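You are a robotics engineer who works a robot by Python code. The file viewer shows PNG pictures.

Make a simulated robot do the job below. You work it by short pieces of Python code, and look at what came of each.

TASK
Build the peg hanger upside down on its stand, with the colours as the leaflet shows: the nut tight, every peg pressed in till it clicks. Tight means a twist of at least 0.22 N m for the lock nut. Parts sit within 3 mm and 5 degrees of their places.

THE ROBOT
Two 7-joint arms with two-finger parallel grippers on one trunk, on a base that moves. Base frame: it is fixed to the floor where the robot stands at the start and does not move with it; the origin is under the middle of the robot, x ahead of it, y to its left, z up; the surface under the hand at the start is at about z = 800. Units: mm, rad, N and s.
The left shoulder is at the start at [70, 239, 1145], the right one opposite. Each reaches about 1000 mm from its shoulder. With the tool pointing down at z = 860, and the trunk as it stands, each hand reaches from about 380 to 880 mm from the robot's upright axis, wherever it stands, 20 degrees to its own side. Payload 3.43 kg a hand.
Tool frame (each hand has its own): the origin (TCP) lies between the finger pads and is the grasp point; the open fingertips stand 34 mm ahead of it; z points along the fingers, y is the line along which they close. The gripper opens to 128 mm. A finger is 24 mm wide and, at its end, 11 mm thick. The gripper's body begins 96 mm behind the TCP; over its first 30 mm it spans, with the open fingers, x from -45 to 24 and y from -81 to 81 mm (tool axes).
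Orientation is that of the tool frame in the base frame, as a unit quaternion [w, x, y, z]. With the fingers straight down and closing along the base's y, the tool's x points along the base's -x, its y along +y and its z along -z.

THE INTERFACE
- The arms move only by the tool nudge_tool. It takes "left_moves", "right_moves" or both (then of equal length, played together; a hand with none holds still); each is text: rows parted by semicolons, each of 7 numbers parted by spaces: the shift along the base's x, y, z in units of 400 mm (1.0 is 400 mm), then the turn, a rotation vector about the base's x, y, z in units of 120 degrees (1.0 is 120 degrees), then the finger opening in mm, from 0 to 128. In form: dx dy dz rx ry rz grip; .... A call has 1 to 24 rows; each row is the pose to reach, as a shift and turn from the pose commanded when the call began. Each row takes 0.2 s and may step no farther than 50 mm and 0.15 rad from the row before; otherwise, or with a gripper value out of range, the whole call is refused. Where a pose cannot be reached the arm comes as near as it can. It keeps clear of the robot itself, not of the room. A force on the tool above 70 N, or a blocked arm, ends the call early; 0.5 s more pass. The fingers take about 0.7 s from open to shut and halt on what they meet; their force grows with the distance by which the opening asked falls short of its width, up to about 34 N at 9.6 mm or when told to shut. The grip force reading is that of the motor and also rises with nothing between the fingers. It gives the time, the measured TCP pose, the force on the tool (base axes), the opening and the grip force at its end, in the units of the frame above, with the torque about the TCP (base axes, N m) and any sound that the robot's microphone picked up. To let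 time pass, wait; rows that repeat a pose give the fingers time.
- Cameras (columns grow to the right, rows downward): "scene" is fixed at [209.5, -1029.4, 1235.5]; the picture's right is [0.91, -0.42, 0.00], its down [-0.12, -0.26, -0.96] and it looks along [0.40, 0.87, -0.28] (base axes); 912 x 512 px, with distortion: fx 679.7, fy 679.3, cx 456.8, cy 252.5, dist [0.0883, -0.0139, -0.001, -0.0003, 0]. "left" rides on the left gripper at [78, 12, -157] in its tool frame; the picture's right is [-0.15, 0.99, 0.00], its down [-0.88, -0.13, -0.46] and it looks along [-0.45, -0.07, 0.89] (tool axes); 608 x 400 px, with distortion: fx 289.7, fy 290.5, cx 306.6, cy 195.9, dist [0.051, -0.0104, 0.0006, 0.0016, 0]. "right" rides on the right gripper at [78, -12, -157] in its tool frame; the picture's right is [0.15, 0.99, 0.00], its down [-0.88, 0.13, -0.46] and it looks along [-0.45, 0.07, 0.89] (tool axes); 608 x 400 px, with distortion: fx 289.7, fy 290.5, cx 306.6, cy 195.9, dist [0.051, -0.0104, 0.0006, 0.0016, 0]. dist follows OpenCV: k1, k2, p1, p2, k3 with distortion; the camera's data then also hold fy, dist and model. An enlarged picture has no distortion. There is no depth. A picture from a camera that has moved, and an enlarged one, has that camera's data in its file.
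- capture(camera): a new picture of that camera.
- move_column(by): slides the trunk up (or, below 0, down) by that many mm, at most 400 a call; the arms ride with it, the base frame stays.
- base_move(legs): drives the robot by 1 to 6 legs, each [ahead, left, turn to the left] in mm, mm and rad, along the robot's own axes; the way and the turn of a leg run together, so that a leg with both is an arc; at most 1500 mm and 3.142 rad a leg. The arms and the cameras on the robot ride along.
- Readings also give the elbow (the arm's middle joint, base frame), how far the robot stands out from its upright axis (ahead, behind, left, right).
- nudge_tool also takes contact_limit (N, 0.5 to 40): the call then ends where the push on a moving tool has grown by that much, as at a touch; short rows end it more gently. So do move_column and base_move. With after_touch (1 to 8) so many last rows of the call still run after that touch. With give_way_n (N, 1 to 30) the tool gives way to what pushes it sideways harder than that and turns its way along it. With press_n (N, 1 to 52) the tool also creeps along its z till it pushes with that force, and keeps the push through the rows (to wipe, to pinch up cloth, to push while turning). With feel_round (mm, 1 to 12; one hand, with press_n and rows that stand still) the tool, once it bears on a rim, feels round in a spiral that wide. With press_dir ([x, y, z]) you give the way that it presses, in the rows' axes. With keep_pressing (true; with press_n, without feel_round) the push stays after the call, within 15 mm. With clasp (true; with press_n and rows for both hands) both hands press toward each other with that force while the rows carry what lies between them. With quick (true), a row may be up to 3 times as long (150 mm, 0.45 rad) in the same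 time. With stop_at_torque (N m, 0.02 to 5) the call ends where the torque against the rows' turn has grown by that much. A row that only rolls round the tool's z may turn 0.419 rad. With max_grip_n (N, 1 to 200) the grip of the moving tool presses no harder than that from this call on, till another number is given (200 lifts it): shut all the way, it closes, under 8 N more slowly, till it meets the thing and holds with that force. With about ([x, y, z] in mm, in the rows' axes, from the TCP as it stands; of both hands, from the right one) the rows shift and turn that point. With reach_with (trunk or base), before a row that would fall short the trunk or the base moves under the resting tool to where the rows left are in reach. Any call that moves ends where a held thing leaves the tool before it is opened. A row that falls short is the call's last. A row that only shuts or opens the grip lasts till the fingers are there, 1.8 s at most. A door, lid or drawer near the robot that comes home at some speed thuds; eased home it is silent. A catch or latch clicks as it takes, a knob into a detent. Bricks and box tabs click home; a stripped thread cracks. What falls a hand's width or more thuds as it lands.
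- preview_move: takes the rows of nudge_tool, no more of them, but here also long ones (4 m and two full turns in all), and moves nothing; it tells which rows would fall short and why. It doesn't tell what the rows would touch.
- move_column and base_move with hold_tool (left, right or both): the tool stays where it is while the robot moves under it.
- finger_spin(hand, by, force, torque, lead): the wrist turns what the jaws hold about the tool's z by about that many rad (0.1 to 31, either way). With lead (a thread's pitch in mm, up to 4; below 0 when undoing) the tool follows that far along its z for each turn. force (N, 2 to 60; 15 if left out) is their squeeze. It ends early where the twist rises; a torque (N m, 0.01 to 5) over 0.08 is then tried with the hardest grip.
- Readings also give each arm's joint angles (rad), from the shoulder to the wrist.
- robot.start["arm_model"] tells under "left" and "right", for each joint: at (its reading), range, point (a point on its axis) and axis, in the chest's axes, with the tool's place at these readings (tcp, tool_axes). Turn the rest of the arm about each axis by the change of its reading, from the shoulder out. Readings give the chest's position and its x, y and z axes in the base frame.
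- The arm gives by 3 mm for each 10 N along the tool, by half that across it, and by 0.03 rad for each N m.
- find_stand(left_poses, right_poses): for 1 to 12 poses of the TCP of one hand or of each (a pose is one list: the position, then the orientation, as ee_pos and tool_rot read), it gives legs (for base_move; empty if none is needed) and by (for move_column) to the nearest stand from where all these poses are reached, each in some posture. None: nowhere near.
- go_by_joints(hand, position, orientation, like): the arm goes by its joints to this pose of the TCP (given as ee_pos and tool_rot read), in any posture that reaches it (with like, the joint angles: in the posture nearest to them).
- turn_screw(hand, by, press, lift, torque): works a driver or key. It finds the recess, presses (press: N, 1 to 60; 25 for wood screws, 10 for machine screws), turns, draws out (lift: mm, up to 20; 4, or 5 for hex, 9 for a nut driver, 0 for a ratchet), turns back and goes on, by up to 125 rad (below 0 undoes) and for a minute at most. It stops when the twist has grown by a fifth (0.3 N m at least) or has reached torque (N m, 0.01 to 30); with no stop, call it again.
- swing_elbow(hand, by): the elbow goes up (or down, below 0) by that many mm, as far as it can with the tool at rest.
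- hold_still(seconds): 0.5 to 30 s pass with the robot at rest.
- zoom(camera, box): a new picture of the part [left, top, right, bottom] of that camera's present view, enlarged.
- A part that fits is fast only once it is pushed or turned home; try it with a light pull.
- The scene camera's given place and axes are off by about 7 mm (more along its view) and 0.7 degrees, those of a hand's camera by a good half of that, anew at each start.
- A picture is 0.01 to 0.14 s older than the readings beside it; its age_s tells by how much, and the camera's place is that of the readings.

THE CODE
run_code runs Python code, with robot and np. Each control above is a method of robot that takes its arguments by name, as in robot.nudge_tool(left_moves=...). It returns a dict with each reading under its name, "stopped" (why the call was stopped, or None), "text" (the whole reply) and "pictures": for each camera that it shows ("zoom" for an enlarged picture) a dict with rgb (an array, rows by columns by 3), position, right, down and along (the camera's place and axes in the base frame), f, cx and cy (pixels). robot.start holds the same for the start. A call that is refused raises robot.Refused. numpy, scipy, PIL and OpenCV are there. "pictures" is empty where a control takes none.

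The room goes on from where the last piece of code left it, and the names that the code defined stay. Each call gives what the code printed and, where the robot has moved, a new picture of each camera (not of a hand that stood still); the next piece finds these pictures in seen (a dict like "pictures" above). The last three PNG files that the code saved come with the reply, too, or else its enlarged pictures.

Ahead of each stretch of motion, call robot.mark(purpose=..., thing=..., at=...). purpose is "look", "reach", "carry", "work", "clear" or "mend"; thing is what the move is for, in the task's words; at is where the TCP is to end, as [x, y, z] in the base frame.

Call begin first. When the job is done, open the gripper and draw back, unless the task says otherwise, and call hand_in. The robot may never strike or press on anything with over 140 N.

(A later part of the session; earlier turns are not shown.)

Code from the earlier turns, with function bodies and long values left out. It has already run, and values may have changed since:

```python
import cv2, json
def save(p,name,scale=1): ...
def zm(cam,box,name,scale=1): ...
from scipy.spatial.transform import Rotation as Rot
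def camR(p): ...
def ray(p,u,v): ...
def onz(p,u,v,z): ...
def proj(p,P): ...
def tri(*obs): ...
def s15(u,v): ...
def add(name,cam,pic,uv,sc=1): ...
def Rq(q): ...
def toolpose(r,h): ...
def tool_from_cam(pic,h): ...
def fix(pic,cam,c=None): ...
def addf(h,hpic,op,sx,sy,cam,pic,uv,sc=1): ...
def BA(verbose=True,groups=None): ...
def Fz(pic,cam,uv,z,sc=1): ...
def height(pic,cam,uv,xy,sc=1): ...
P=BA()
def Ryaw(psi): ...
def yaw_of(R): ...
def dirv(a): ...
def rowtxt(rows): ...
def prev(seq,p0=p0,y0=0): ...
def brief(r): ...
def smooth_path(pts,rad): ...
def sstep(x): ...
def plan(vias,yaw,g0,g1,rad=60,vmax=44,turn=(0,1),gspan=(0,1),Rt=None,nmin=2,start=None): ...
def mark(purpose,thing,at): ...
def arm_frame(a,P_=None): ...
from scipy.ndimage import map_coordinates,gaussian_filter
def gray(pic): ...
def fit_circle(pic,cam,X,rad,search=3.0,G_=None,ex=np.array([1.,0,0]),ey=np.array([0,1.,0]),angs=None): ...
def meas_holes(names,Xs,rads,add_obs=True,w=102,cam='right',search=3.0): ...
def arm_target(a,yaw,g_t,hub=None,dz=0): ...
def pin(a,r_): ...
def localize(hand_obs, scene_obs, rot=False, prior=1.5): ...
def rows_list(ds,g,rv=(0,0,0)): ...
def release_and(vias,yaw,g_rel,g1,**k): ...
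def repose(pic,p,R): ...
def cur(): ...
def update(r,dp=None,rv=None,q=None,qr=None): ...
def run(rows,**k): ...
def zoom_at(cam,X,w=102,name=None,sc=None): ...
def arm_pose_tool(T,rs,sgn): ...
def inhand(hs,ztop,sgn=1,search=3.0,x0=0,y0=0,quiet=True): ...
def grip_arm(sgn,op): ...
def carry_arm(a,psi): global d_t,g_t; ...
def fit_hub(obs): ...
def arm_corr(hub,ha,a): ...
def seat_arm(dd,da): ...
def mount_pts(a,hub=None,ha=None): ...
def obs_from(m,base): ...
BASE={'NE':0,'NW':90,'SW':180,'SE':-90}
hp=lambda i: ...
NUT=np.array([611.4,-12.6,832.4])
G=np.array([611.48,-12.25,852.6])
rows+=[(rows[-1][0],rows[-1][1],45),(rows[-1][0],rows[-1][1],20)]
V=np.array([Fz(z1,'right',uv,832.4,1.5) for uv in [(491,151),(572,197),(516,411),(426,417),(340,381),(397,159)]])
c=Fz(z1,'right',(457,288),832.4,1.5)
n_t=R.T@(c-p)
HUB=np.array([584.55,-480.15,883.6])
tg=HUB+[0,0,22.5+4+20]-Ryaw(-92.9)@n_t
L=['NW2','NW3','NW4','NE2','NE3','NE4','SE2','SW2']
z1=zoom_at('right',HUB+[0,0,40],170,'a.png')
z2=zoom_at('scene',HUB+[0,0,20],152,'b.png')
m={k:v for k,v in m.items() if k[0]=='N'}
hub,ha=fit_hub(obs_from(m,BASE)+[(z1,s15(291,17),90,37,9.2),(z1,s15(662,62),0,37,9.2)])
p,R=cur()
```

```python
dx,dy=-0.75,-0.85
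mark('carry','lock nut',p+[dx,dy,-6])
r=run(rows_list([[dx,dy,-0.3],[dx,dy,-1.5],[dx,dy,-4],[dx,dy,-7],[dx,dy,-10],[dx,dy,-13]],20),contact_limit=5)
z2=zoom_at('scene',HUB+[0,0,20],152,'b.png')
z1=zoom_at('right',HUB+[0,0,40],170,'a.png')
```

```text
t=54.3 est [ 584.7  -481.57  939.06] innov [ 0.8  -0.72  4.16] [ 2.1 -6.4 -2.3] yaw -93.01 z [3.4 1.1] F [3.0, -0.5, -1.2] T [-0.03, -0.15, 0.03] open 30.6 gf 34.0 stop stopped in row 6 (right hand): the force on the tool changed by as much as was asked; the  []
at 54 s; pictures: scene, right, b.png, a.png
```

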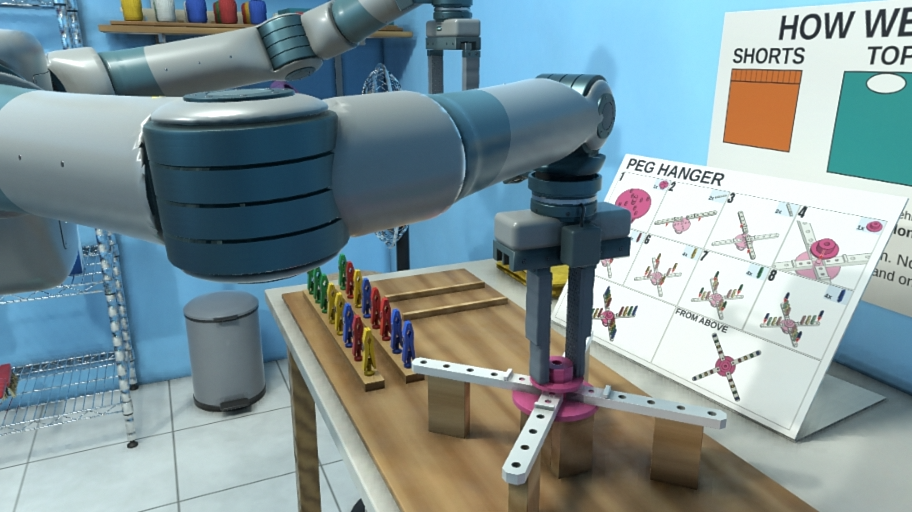

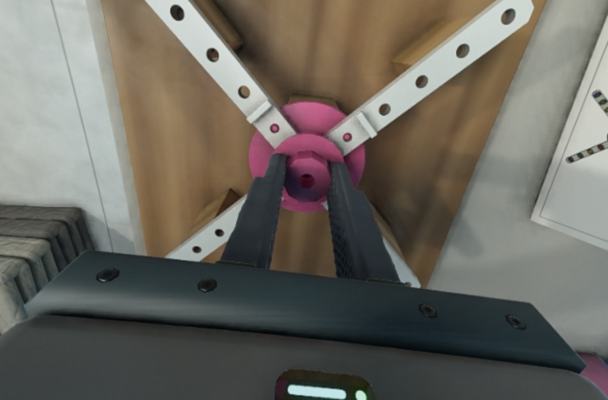

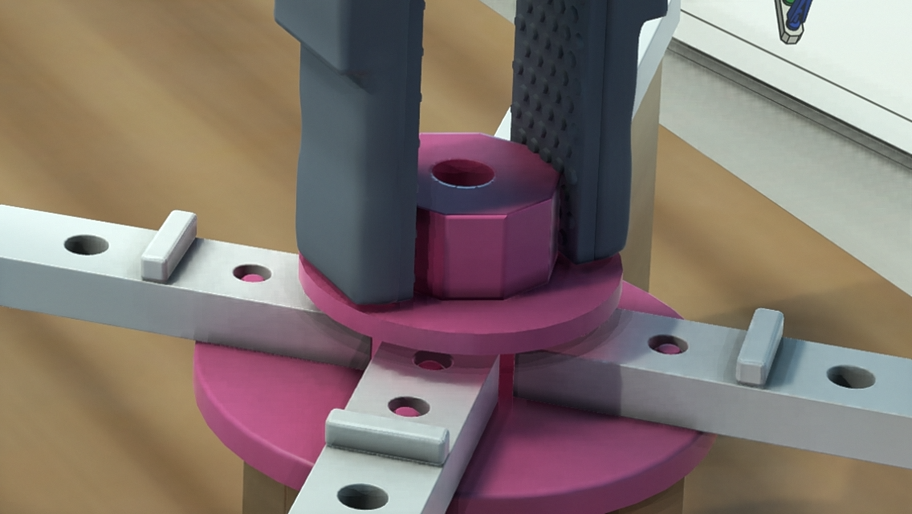

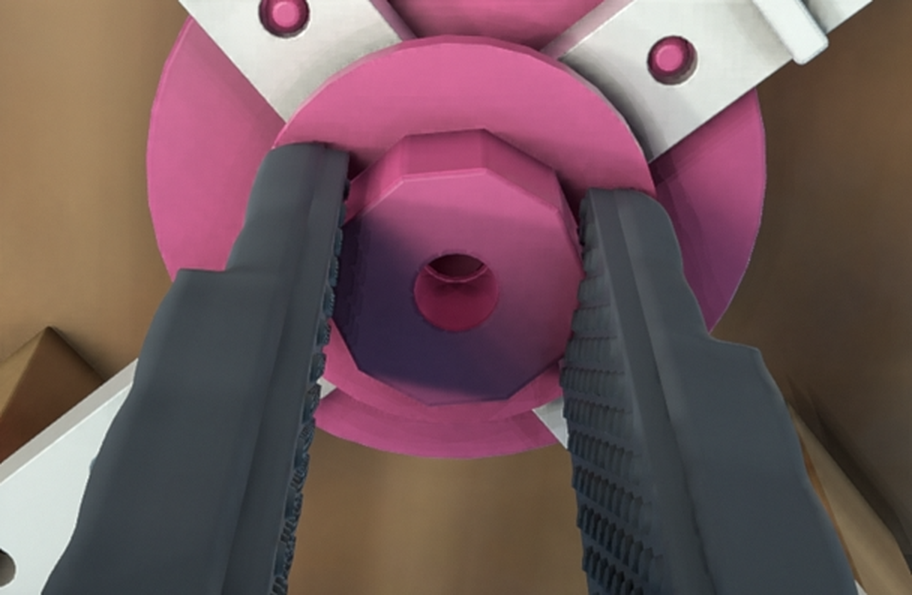

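```python
def after_free(r):
    pr,Rr=toolpose(r,'right'); p,R=cur()
    out=update(r,np.zeros(3),Rot.from_matrix(Rr@R.T).as_rotvec(),np.array([.3,.3,100]),1e3); return out
p,R=cur(); mark('work','lock nut',p-[0,0,5.5])
r=robot.finger_spin(hand='right',by=6.3,force=15,torque=0.3,lead=1.5); after_free(r)
z2=zoom_at('scene',HUB+[0,0,20],152,'b.png')
z1=zoom_at('right',HUB+[0,0,35],170,'a.png')
```

```text
t=72.0 est [ 584.82 -481.91  938.93] innov [ 0.22 -0.62 -0.13] [ 0.1  0.7 -0.1] yaw 86.18 z [0.8 4.3] F [0.2, 0.3, 0.5] T [0.02, 0.01, -0.01] open 47.9 gf 0.2 stop  ['fingers rolled: 6.301', 'strokes: 3']
at 72 s; pictures: scene, right, b.png, a.png
```

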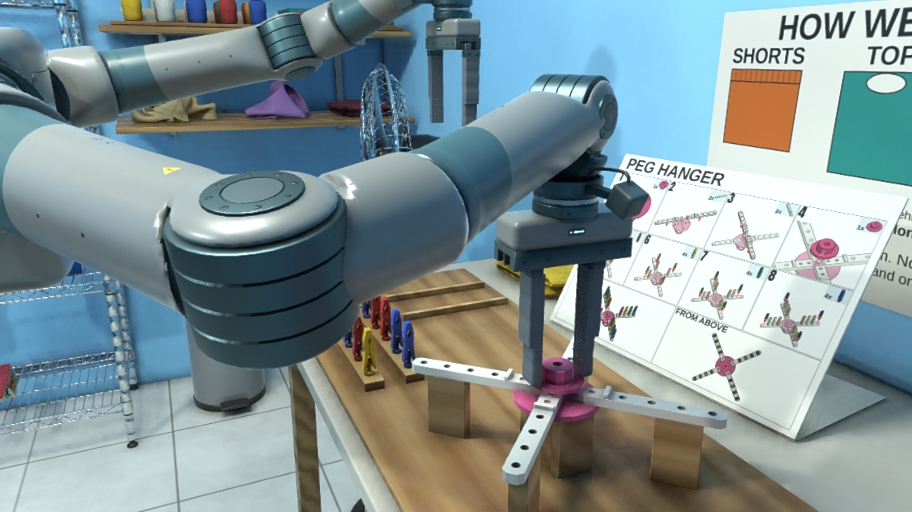

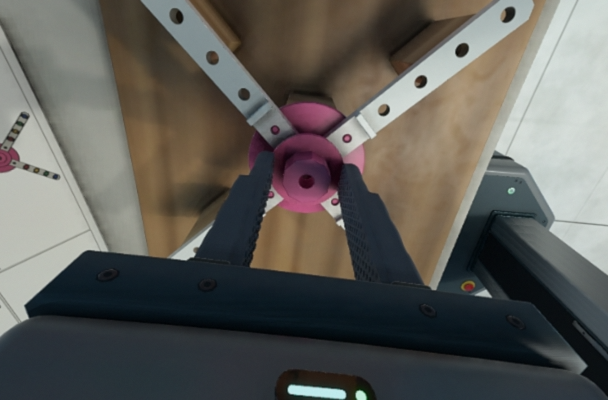

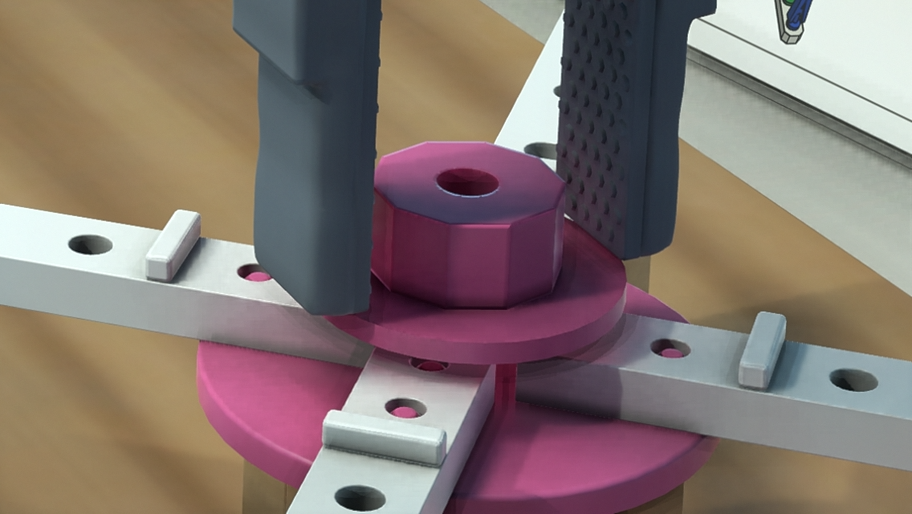

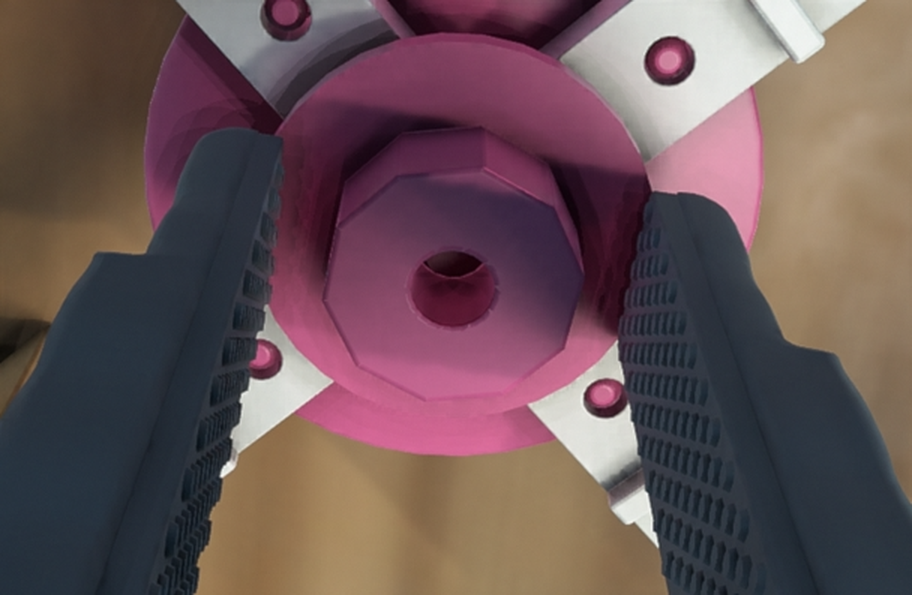

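```python
print(r['right_elbow'],r['right_joint angles'])
print('nut top',height(z2,'scene',(467,182),HUB))
p,R=cur(); mark('work','lock nut',p-[0,0,4])
r=robot.finger_spin(hand='right',by=25,force=15,torque=0.3,lead=1.5); after_free(r)
print(r['right_elbow'],r['right_joint angles'])
z2=zoom_at('scene',HUB+[0,0,20],152,'b.png')
z1=zoom_at('right',HUB+[0,0,30],170,'a.png')
```

```text
[276.4, -614.0, 1105.9] [1.29, 1.129, -1.112, 1.677, -1.669, 1.778, 2.149]
nut top [ 585.1  -480.52  917.98]
t=131.3 est [ 584.76 -481.28  935.79] innov [-0.11  1.11 -3.15] [0.5 1.6 0.5] yaw 56.08 z [-1.6  0.5] F [-0.4, 0.5, 0.2] T [0.02, 0.02, 0.01] open 47.9 gf 0.1 stop  ['fingers rolled: 16.232', 'strokes: 6']
[285.6, -599.2, 1061.5] [1.072, 1.051, -0.771, 1.677, -1.789, 1.941, 2.651]
at 131 s; pictures: scene, right, b.png, a.png
```

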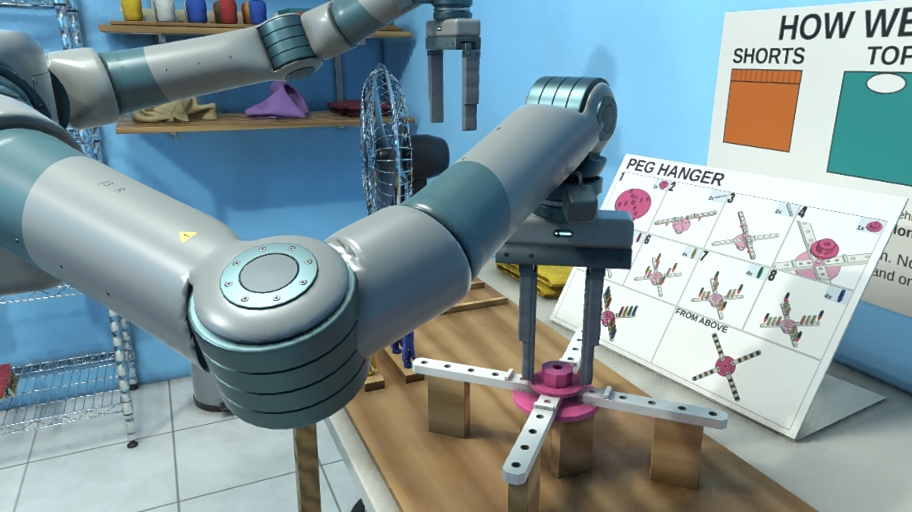

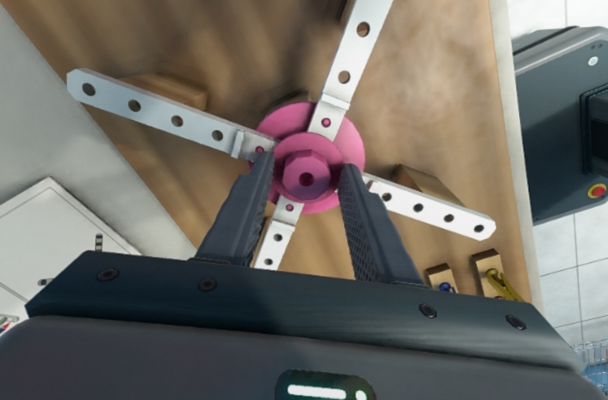

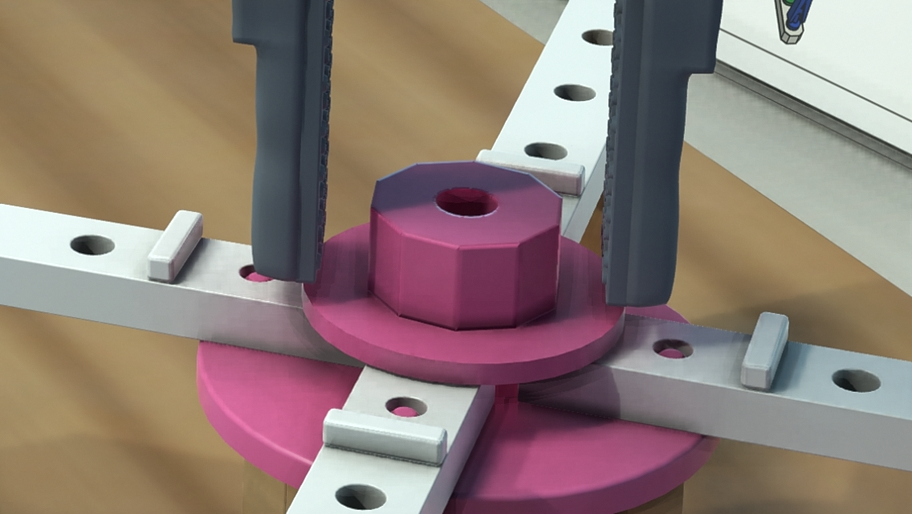

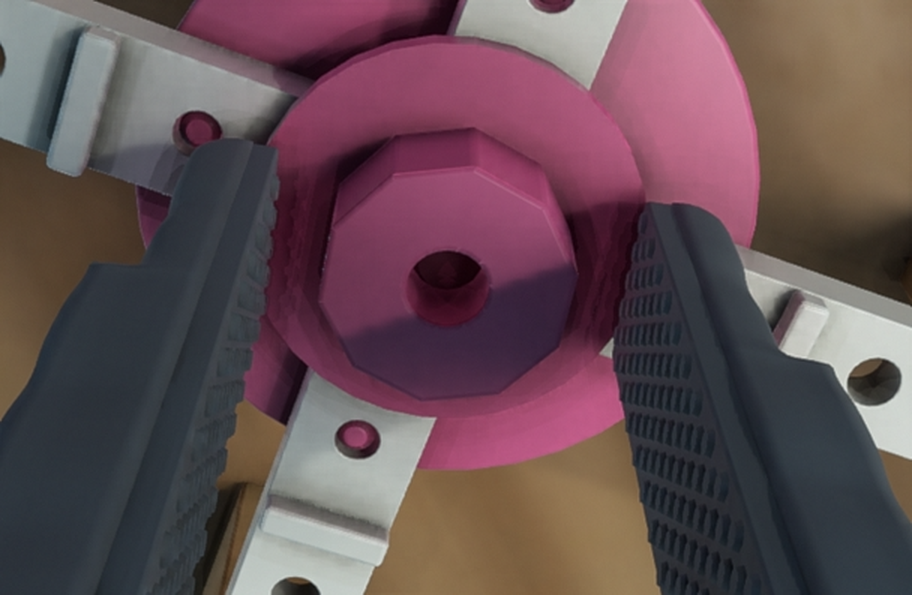

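```python
print(r['text']); print({k:v for k,v in r.items() if k not in('text','pictures') and not k.startswith(('left_','right_'))})
print('nut top',height(z2,'scene',(467,201.5),HUB))
z3=zoom_at('scene',HUB+[0,0,12],80,'b.png')
```

```text
t: 131.3
left_ee_pos: [729.8, 96.2, 1132.8]
left_tool_rot: [0.0, 0.0, 1.0, 0.001]
left_force: [-0.2, 0.1, -0.3]
left_mean force: [-0.23, 0.01, 0.0]
left_wrist_torque: [-0.01, -0.01, -0.03]
left_opening: 128.0
left_finger_force: 0.0
left_joint angles: [1.733, 0.202, -1.182, 1.0, 1.473, -2.009, 0.806]
left_elbow: [488.0, 296.8, 1230.6]
right_ee_pos: [584.9, -481.0, 936.2]
right_tool_rot: [0.0, -0.47, 0.883, 0.0]
right_force: [-0.4, 0.5, 0.2]
right_mean force: [0.28, -0.02, -0.37]
right_wrist_torque: [0.02, 0.02, 0.01]
right_opening: 47.9
right_finger_force: 0.1
right_joint angles: [1.072, 1.051, -0.771, 1.677, -1.789, 1.941, 2.651]
right_elbow: [285.6, -599.2, 1061.5]
trunk travel left (down, up): [-634.0, 306.0]
robot x, y, heading: [0.9, -3.6, -0.001]
stands out: [787.0, 299.0, 381.0, 685.0]
chest position: [5.1, -1.8, 1150.1]
chest axes: [[1.0, 0.0, -0.0045], [0.0, 1.0, 0.0015], [0.0045, -0.0015, 1.0]]
fingers rolled: 16.232
strokes: 6
{'stopped': None, 't': 131.3, 'trunk travel left (down, up)': [-634.0, 306.0], 'robot x, y, heading': [0.9, -3.6, -0.001], 'stands out': [787.0, 299.0, 381.0, 685.0], 'chest position': [5.1, -1.8, 1150.1], 'chest axes': [[1.0, 0.0, -0.0045], [0.0, 1.0, 0.0015], [0.0045, -0.0015, 1.0]], 'fingers rolled': 16.232, 'strokes': 6}
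nut top [ 585.22 -480.61  914.28]
at 131 s; pictures: b.png
```

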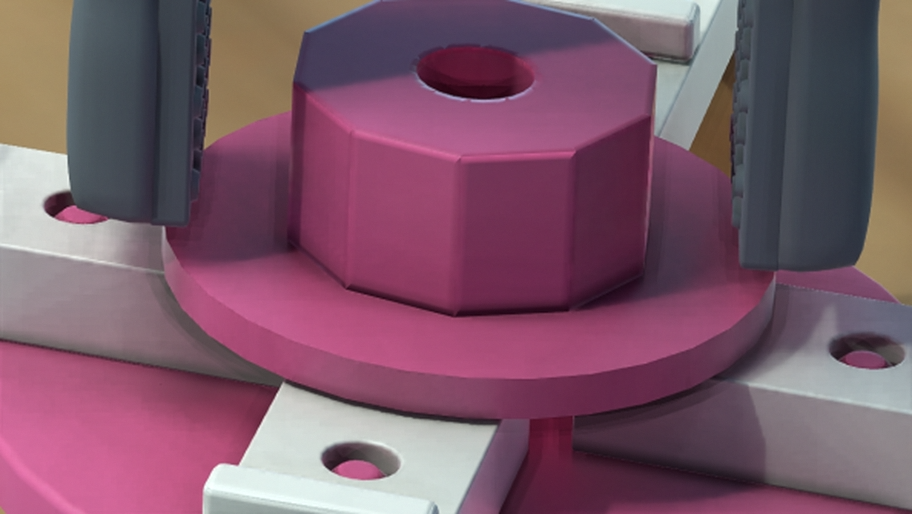

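```python
p,R=cur(); mark('work','lock nut',p-[0,0,0.6])
r=robot.finger_spin(hand='right',by=6.3,force=15,torque=0.3,lead=1.5); after_free(r)
print(r['right_elbow'],r['right_joint angles'],r['stopped'])
z2=zoom_at('scene',HUB+[0,0,20],152,'a.png')
z3=zoom_at('scene',HUB+[0,0,12],80,'b.png')
```

```text
t=155.3 est [ 584.32 -480.9   936.85] innov [-0.77  0.67  1.06] [-0.6  1.2  1.1] yaw 115.39 z [2.  4.5] F [-1.0, -0.5, 0.2] T [-0.02, 0.01, 0.01] open 48.1 gf 0.1 stop the twist at the wrist rose to the torque asked for ['fingers rolled: 2.356', 'strokes: 3', 'stopped: the twist at the wrist rose to the torque asked for']
[285.6, -604.1, 1068.0] [1.098, 1.065, -0.813, 1.681, -1.77, 1.916, 1.623] the twist at the wrist rose to the torque asked for
at 155 s; pictures: scene, right, a.png, b.png
```

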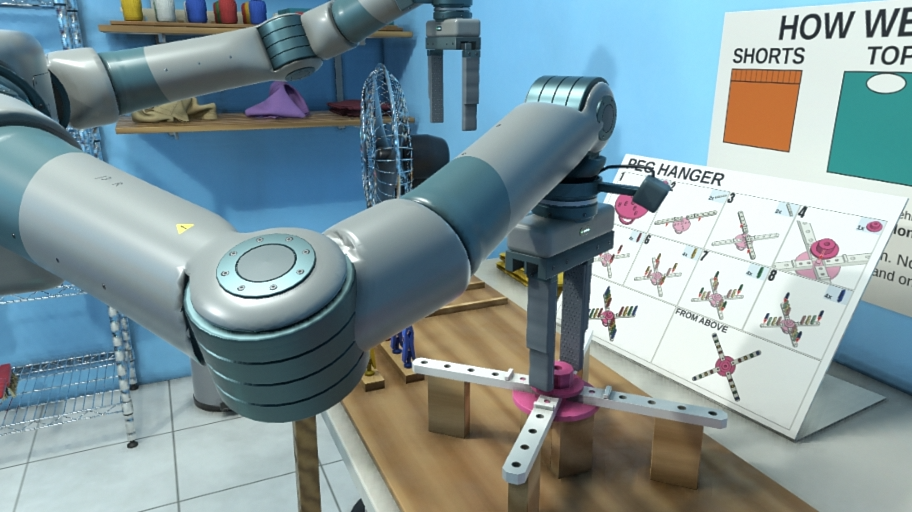

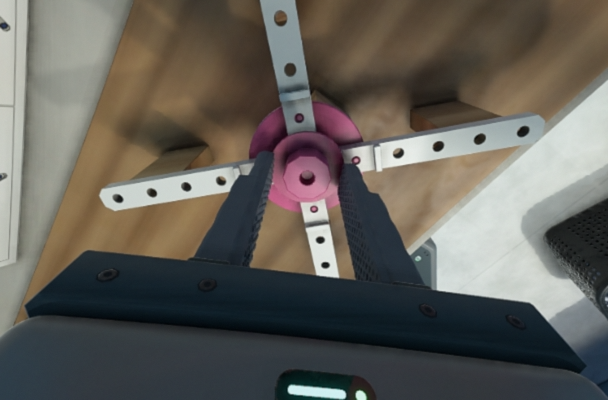

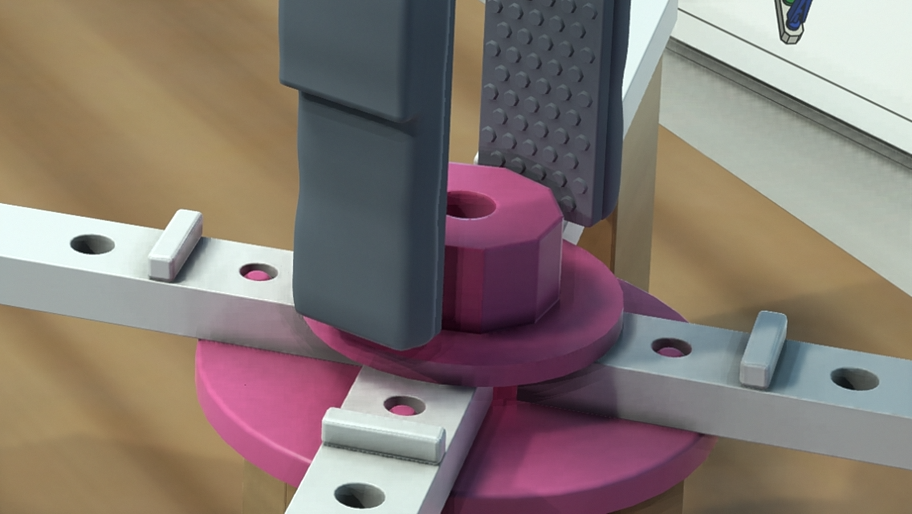

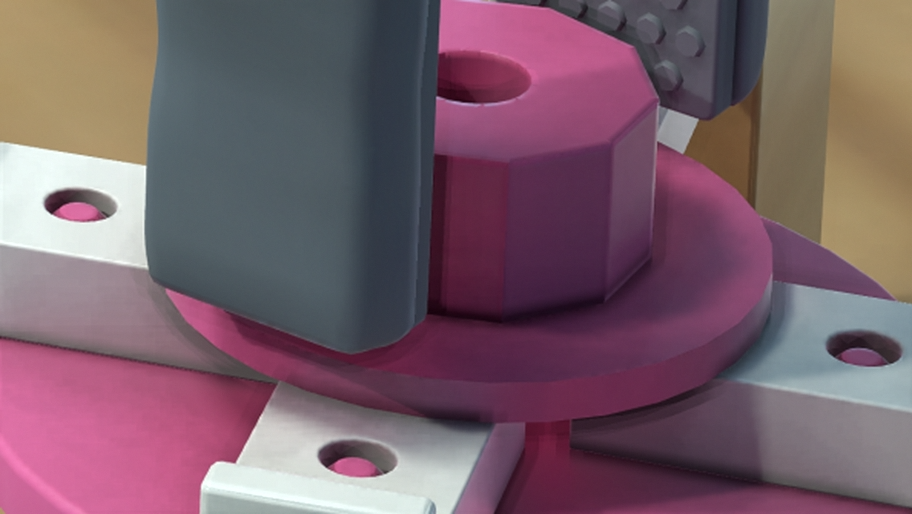

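```python
HA=42.9
L=[a+str(i) for a in BASE for i in (2,3,4,5)]
Lh=['SE2','SE3','SW2','SW3','SW4','SW5','NE2','NE3','NE4','NE5','NW2','NW3']
mh=meas_holes(Lh,[mount_pts(BASE[k[:2]])[int(k[2])] for k in Lh],[4]*16,add_obs=False)
print('scene')
ms=meas_holes(L,[mount_pts(BASE[k[:2]])[int(k[2])] for k in L],[4]*16,add_obs=False,cam='scene')
p,R=cur()
r_=prev([(p+[0,0,50],-244.6),([455,-193,960],-181),([455,-193,896],-181),([455,-193,1050],-181),(HUB+152*dirv(HA+180)+[0,0,167],-227),(HUB+152*dirv(HA+180)+[0,0,82],-227),(HUB+152*dirv(HA+180)+[0,0,167],-227),([515,92,1000],-181),([515,92,896],-181),([515,92,1050],-181),(HUB+152*dirv(HA-90)+[0,0,167],-137),(HUB+152*dirv(HA-90)+[0,0,82],-137)],p0=p,y0=-244.6)
```

```text
SE2 [ 631.72 -531.32  893.6 ] d [ 0.88 -1.36] r 3.94 e 0.04 sc 60
SE3 [ 651.14 -551.44  893.6 ] d [ 1.24 -0.96] r 3.95 e 0.05 sc 60
SW2 [ 535.62 -528.27  893.6 ] d [ 0.88 -1.83] r 4.09 e 0.03 sc 60
SW3 [ 515.59 -547.9   893.6 ] d [ 1.36 -2.4 ] r 4.07 e 0.04 sc 60
SW4 [ 495.54 -567.54  893.6 ] d [ 1.82 -2.98] r 4.07 e 0.03 sc 60
SW5 [ 475.51 -587.19  893.6 ] d [ 2.31 -3.57] r 4.04 e 0.10 sc 60
NE2 [ 633.97 -434.76  893.6 ] d [-0.39 -0.9 ] r 4.06 e 0.03 sc 60
NE3 [ 654.   -415.06  893.6 ] d [-0.88 -0.26] r 4.04 e 0.03 sc 60
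NE4 [ 674.01 -395.35  893.6 ] d [-1.38  0.39] r 4.04 e 0.03 sc 60
NE5 [ 694.02 -375.62  893.6 ] d [-1.88  1.06] r 4.03 e 0.03 sc 60
NW2 [ 537.97 -432.33  893.6 ] d [-0.29 -1.99] r 4.06 e 0.02 sc 60
NW3 [ 518.24 -412.31  893.6 ] d [-0.96 -2.48] r 4.05 e 0.03 sc 60
scene
NE2 [ 631.64 -434.87  893.6 ] d [-2.72 -1.01] r 3.80 e 0.23 sc 7
NE3 [ 658.43 -418.16  893.6 ] d [ 3.56 -3.36] r 3.78 e 0.34 sc 11
NE4 [ 675.27 -396.58  893.6 ] d [-0.11 -0.84] r 3.80 e 0.40 sc 18
NE5 [ 693.72 -374.24  893.6 ] d [-2.18  2.44] r 4.13 e 0.26 sc 25
NW2 [ 538.53 -431.05  893.6 ] d [ 0.27 -0.71] r 3.97 e 0.05 sc 60
NW3 [ 518.92 -411.16  893.6 ] d [-0.28 -1.33] r 3.96 e 0.05 sc 60
NW4 [ 499.37 -391.26  893.6 ] d [-0.77 -1.94] r 3.97 e 0.05 sc 60
NW5 [ 479.76 -371.38  893.6 ] d [-1.32 -2.57] r 3.96 e 0.05 sc 60
SW2 [ 535.9  -526.77  893.6 ] d [ 1.16 -0.33] r 3.99 e 0.06 sc 60
SW3 [ 515.96 -546.33  893.6 ] d [ 1.73 -0.83] r 4.00 e 0.04 sc 60
SW4 [ 496.04 -565.84  893.6 ] d [ 2.33 -1.28] r 4.00 e 0.04 sc 60
SW5 [ 476.11 -585.43  893.6 ] d [ 2.91 -1.81] r 4.02 e 0.03 sc 60
SE2 [ 631.52 -529.61  893.6 ] d [0.68 0.36] r 3.96 e 0.06 sc 60
SE3 [ 650.95 -549.64  893.6 ] d [1.05 0.83] r 3.96 e 0.06 sc 60
SE4 [ 670.41 -569.65  893.6 ] d [1.45 1.34] r 3.98 e 0.05 sc 60
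SE5 [ 689.84 -589.69  893.6 ] d [1.82 1.81] r 3.99 e 0.05 sc 60
every row is in reach
at 155 s; pictures: scene, 302_zoom.png, 303_zoom.png, 304_zoom.png
```

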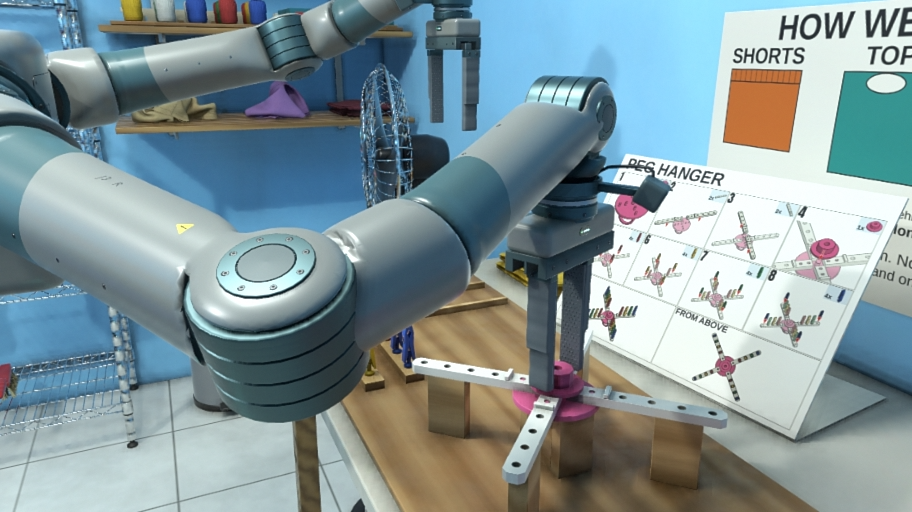

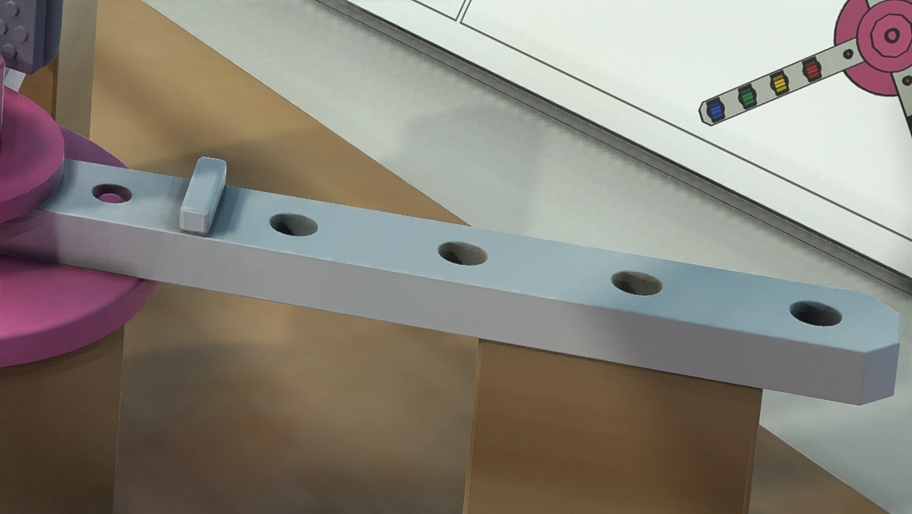

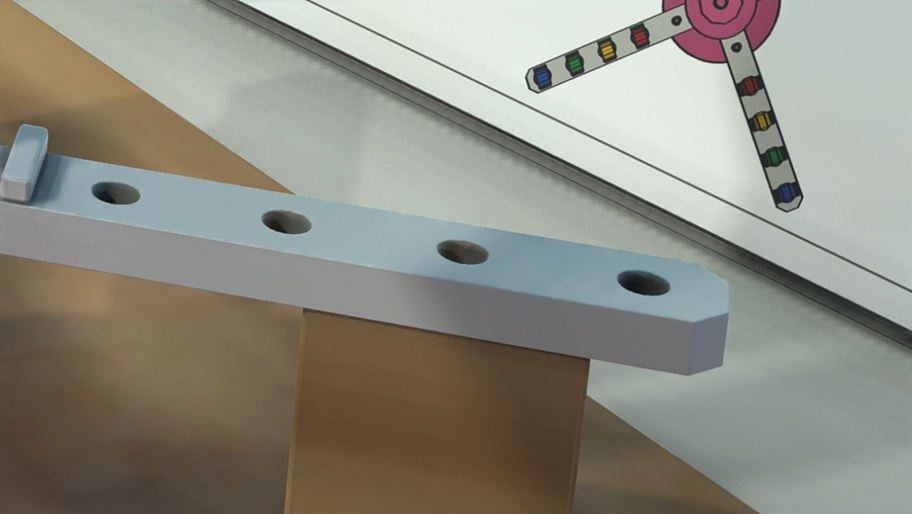

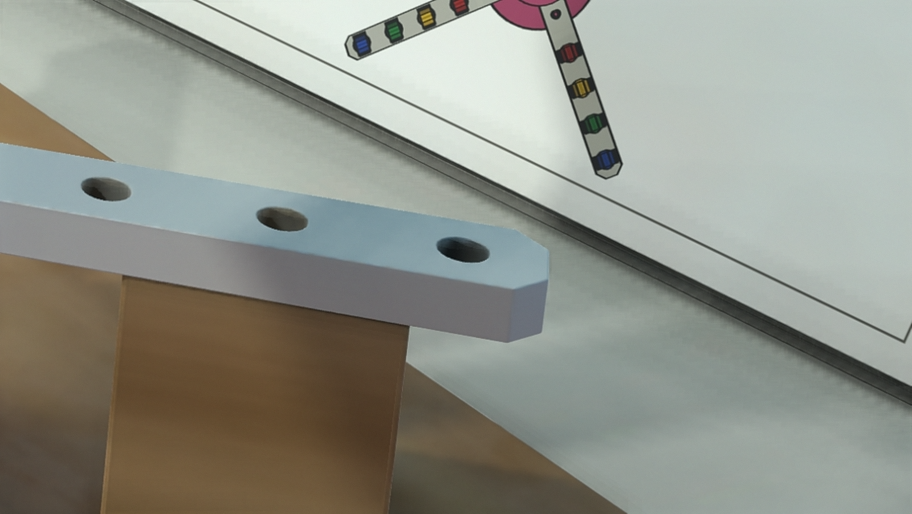

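```python
HOLE={k:v.copy() for k,v in ms.items() if k[:2]!='NE'}
for i in (2,3,4,5): HOLE[f'NE{i}']=mh[f'NE{i}']+[0.3,1.4,0]
ADIR={'NW':134.56,'SW':224.45,'SE':-45.85,'NE':44.56}
PEG={k[1:]:P[k].copy() for k in P if k[0]=='k'}; PEG['a7']=np.array([460.5,92.3,890.2]); PEG['b7']=np.array([515.1,91.3,890.2])
for k in PEG: PEG[k][2]=890.2
COL=dict(zip([f'a{i}' for i in range(8)]+[f'b{i}' for i in range(8)],'YRBYYGGG'+'BBRRBYRG'))
CN={'R':'red peg','Y':'yellow peg','G':'green peg','B':'blue peg'}
PSI_R=-181.0
k='a1'; p,R=cur(); tg=PEG[k]+[0,0,40]
mark('reach',CN[COL[k]],PEG[k]+[0,0,6])
r=run(plan([[p[0],p[1],995],[tg[0],tg[1],985],tg],PSI_R,48,26,rad=50,turn=(0.1,0.85),gspan=(.25,.7)))
print(r['right_elbow'],r['right_joint angles'])
z1=zoom_at('right',PEG[k]-[0,0,25],150,'a.png')
z2=zoom_at('scene',PEG[k]-[0,0,20],152,'b.png')
```

```text
t=158.8 est [ 455.16 -192.87  929.6 ] innov [-0.46  0.22 -0.9 ] [ 3.8 -3.3  3.5] yaw 179.13 z [2.2 2.6] F [0.4, 0.3, 0.8] T [-0.01, 0.01, 0.01] open 25.9 gf 0.0 stop  []
[392.5, -525.6, 1125.8] [1.464, 0.796, -1.393, 2.3, -1.566, 1.691, 1.51]
at 159 s; pictures: scene, right, a.png, b.png
```

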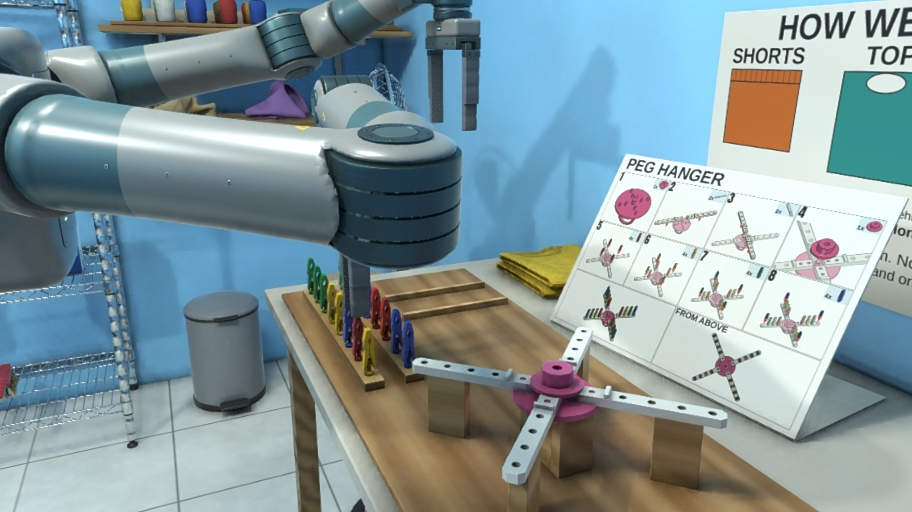

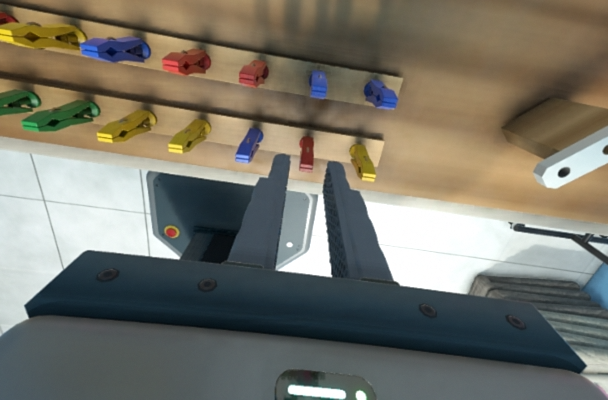

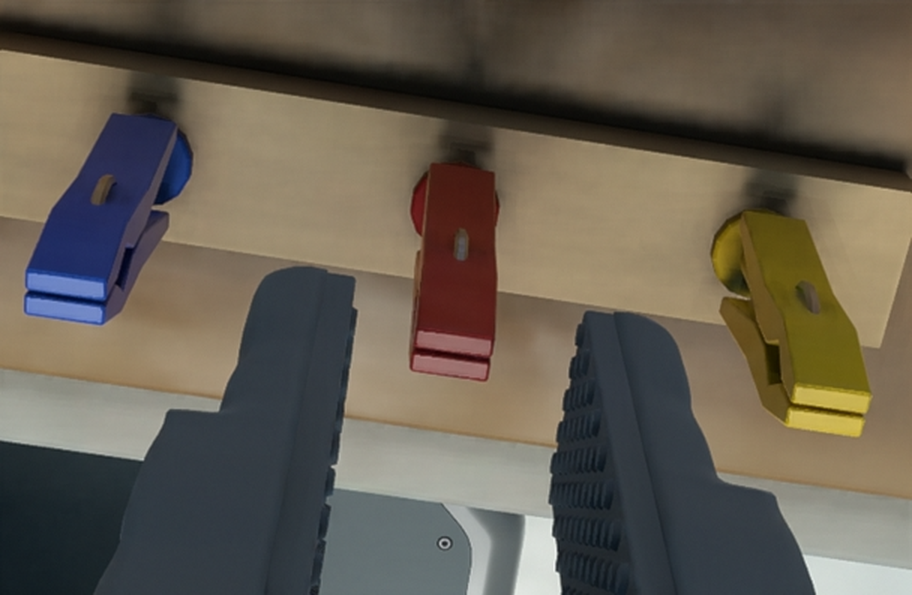

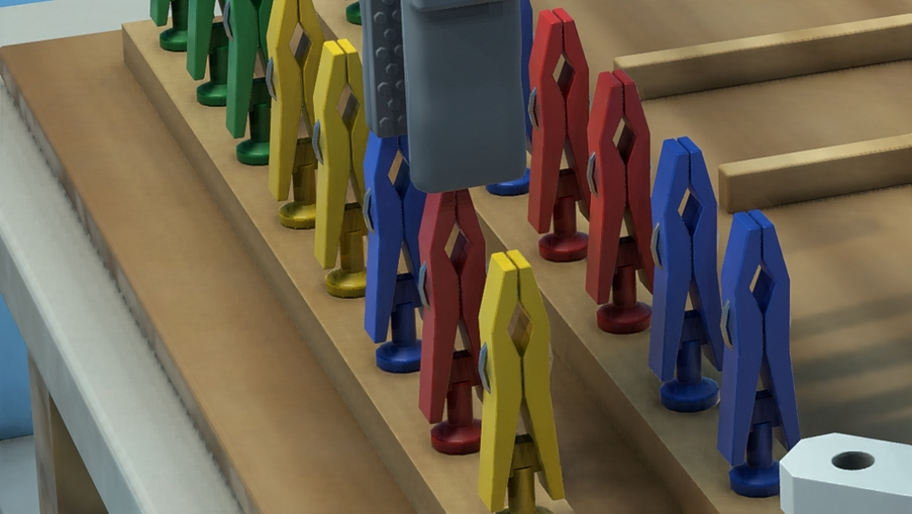

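```python
p,R=cur()
def tl(uv,z,pic=None): return R.T@(Fz(pic or z1,'right',uv,z,1.5)-p)
print('tip',np.array([tl(uv,890.2) for uv in [(417,331),(493,339),(411,371),(488,380)]]))
print('leg',np.array([tl(uv,831.4) for uv in [(431,163),(495,172)]]),'collar',tl((411,208),827),tl((499,210),827))
print('nbrs',tl((66,296),890.2),tl((827,411),890.2), R.T@(PEG['a2']-p),R.T@(PEG['a0']-p),R.T@(PEG['a1']-p))
def cscore(rgb,c):
    f=rgb.astype(float)+4; r_,g_,b_=f[...,0],f[...,1],f[...,2]
    if c=='R': return np.clip(((r_-np.maximum(g_,b_))/r_-0.30)/0.25,0,1)*np.clip((1.45-b_/g_)/0.15,0,1)
    if c=='B': return np.clip(((b_-np.maximum(r_,g_))/b_-0.2)/0.2,0,1)
    if c=='G': return np.clip(((g_-r_)/g_-0.2)/0.25,0,1)*np.clip(((g_-b_)/g_-0.02)/0.1,0,1)
    if c=='Y': return np.clip(((g_-b_)/g_-0.42)/0.2,0,1)*np.clip((g_/r_-0.72)/0.08,0,1)
def rect(pic,zt,xs,ys,img):
    p,R=cur(); X,Y=np.meshgrid(xs,ys,indexing='ij'); Q=p+np.stack([X,Y,np.full_like(X,zt)],-1).reshape(-1,3)@R.T
    uv=proj(fix(pic,'right'),Q); return map_coordinates(img,[uv[:,1],uv[:,0]],order=1,mode='nearest').reshape(X.shape)
def edge(prof,xs,sign,w=6):
    d=sign*np.gradient(gaussian_filter(prof,1.5)); i=int(np.argmax(d)); a=slice(max(i-w,0),i+w+1); dd=np.clip(d[a],0,None); return float((dd*xs[a]).sum()/(dd.sum()+1e-9)),float(dd.sum())
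TIPX,LEGX,LEGZ=2.75,8.3,58.8
def peg_meas(c,zt,x0=0,y0=0,name=None,sr=3.5):
    p,R=cur(); z=zoom_at('right',p+R@np.array([x0,y0,zt+25]),102); S=cscore(z['rgb'],c)
    ys=np.arange(-2.5,2.51,.1)+y0; xs=np.arange(-sr,sr,.1)+x0
    xt,q1=edge(rect(z,zt,xs-TIPX,ys,S).mean(1),xs,1)
    xl,q2=edge(rect(z,zt+LEGZ,xs+LEGX,ys,S).mean(1),xs,-1)
    ys=np.arange(-sr,sr,.1)+y0; xx=np.arange(-2.2,-.6,.1)
    a,q3=edge(rect(z,zt,xx+xt,ys-4.7,S).mean(0),ys,1); b,q4=edge(rect(z,zt,xx+xt,ys+4.7,S).mean(0),ys,-1)
    xx=np.arange(-1.3,-.3,.1)+LEGX
    a2,q5=edge(rect(z,zt+LEGZ,xx+xl,ys-4.7,S).mean(0),ys,1); b2,q6=edge(rect(z,zt+LEGZ,xx+xl,ys+4.7,S).mean(0),ys,-1)
    tip=np.array([xt,(a+b)/2,zt]); foot=np.array([xl,(a2+b2)/2,zt+LEGZ]); q=np.array([q1,q2,q3,q4,q5,q6])
    print(f'peg {c}: tip {tip} foot {foot} widths {b-a+9.4:.1f} {b2-a2+9.4:.1f} q {q.round(1)}')
    if name:
        im=np.ascontiguousarray(z['rgb']).copy()
        for t,hx in ((tip,-TIPX),(foot,LEGX)):
            uv=proj(fix(z,'right'),[p+R@(t+[hx,s*4.7,0]) for s in (-1,1)])
            for u in uv: cv2.circle(im,tuple(int(round(v*16)) for v in u),40,(255,255,255),1,cv2.LINE_AA,4)
        save(np.hstack([im[:,150:458],np.dstack([S[:,150:458]*255]*3).astype(np.uint8)]),name)
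    return tip,foot,q
tip,foot,q=peg_meas('R',p[2]-890.2,name='a.png')
peg_meas('Y',p[2]-890.2,y0=47.6,name='b.png');peg_meas('B',p[2]-890.2,y0=-47.9,name='c.png');
```

```text
tip [[ 4.29 -5.51 39.42]
 [ 4.66  3.85 39.4 ]
 [-1.04 -5.51 39.41]
 [-0.79  4.1  39.39]]
leg [[ 8.67 -5.24 98.23]
 [ 8.75  4.54 98.21]] collar [ -0.08  -7.18 102.62] [  1.65   6.4  102.59]
nbrs [  2.36 -48.23  39.53] [ 1.46 46.65 39.28] [  0.27 -47.75  39.52] [ 0.17 47.9  39.27] [ 0.2   0.24 39.4 ]
peg R: tip [ 1.57 -0.87 39.4 ] foot [ 0.82 -0.39 98.2 ] widths 9.9 9.5 q [0.5 0.9 0.7 0.6 0.8 0.8]
peg Y: tip [ 1.31 46.65 39.4 ] foot [ 0.64 47.87 98.2 ] widths 10.1 10.1 q [0.8 0.9 0.6 0.8 0.8 0.7]
peg B: tip [  2.   -48.25  39.4 ] foot [  1.16 -48.7   98.2 ] widths 10.0 9.4 q [0.8 0.9 0.9 0.9 0.8 0.8]
at 159 s; pictures: a.png, b.png, c.png
```

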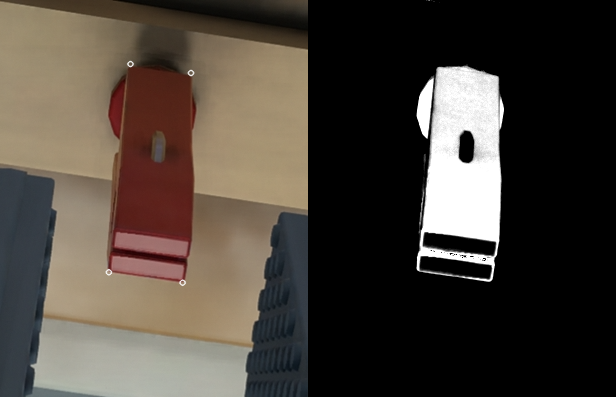

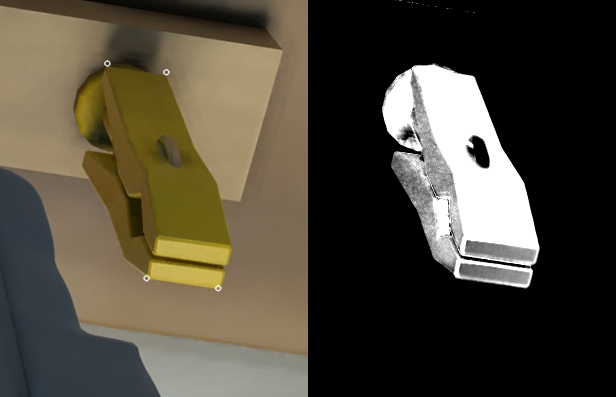

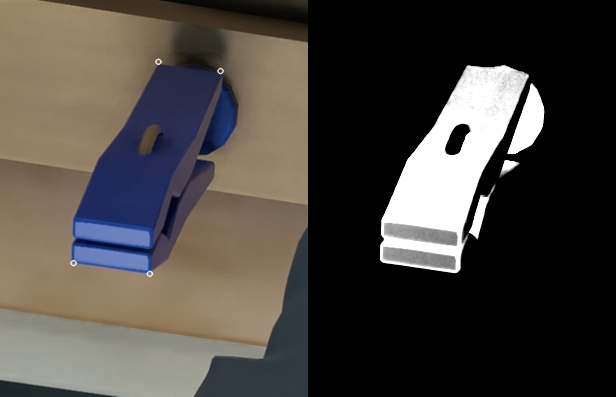

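```python
p,R=cur(); G=p+R@np.array([1.0,-0.6,0]); G[2]=895.5
mark('reach','red peg',G)
rows=plan([G],PSI_R,26,26,vmax=16); rows+=[(rows[-1][0],rows[-1][1],0)]
r=run(rows)
p,R=cur()
tip,foot,q=peg_meas('R',p[2]-890.2,name='a.png')
z2=zoom_at('scene',PEG[k]-[0,0,30],152,'b.png')
```

```text
t=160.4 est [ 456.08 -192.1   895.3 ] innov [-0.2   0.44 -0.44] [-5.9 -3.5 -3.8] yaw 178.90 z [ 1.6 -2.7] F [0.2, 0.0, 0.3] T [0.01, -0.01, -0.02] open 8.6 gf 33.4 stop  []
peg R: tip [2.39 0.58 5.1 ] foot [-0.4  -0.07 63.9 ] widths 7.5 9.4 q [1.  1.  0.2 0.3 0.7 0.6]
at 160 s; pictures: scene, right, a.png, b.png
```

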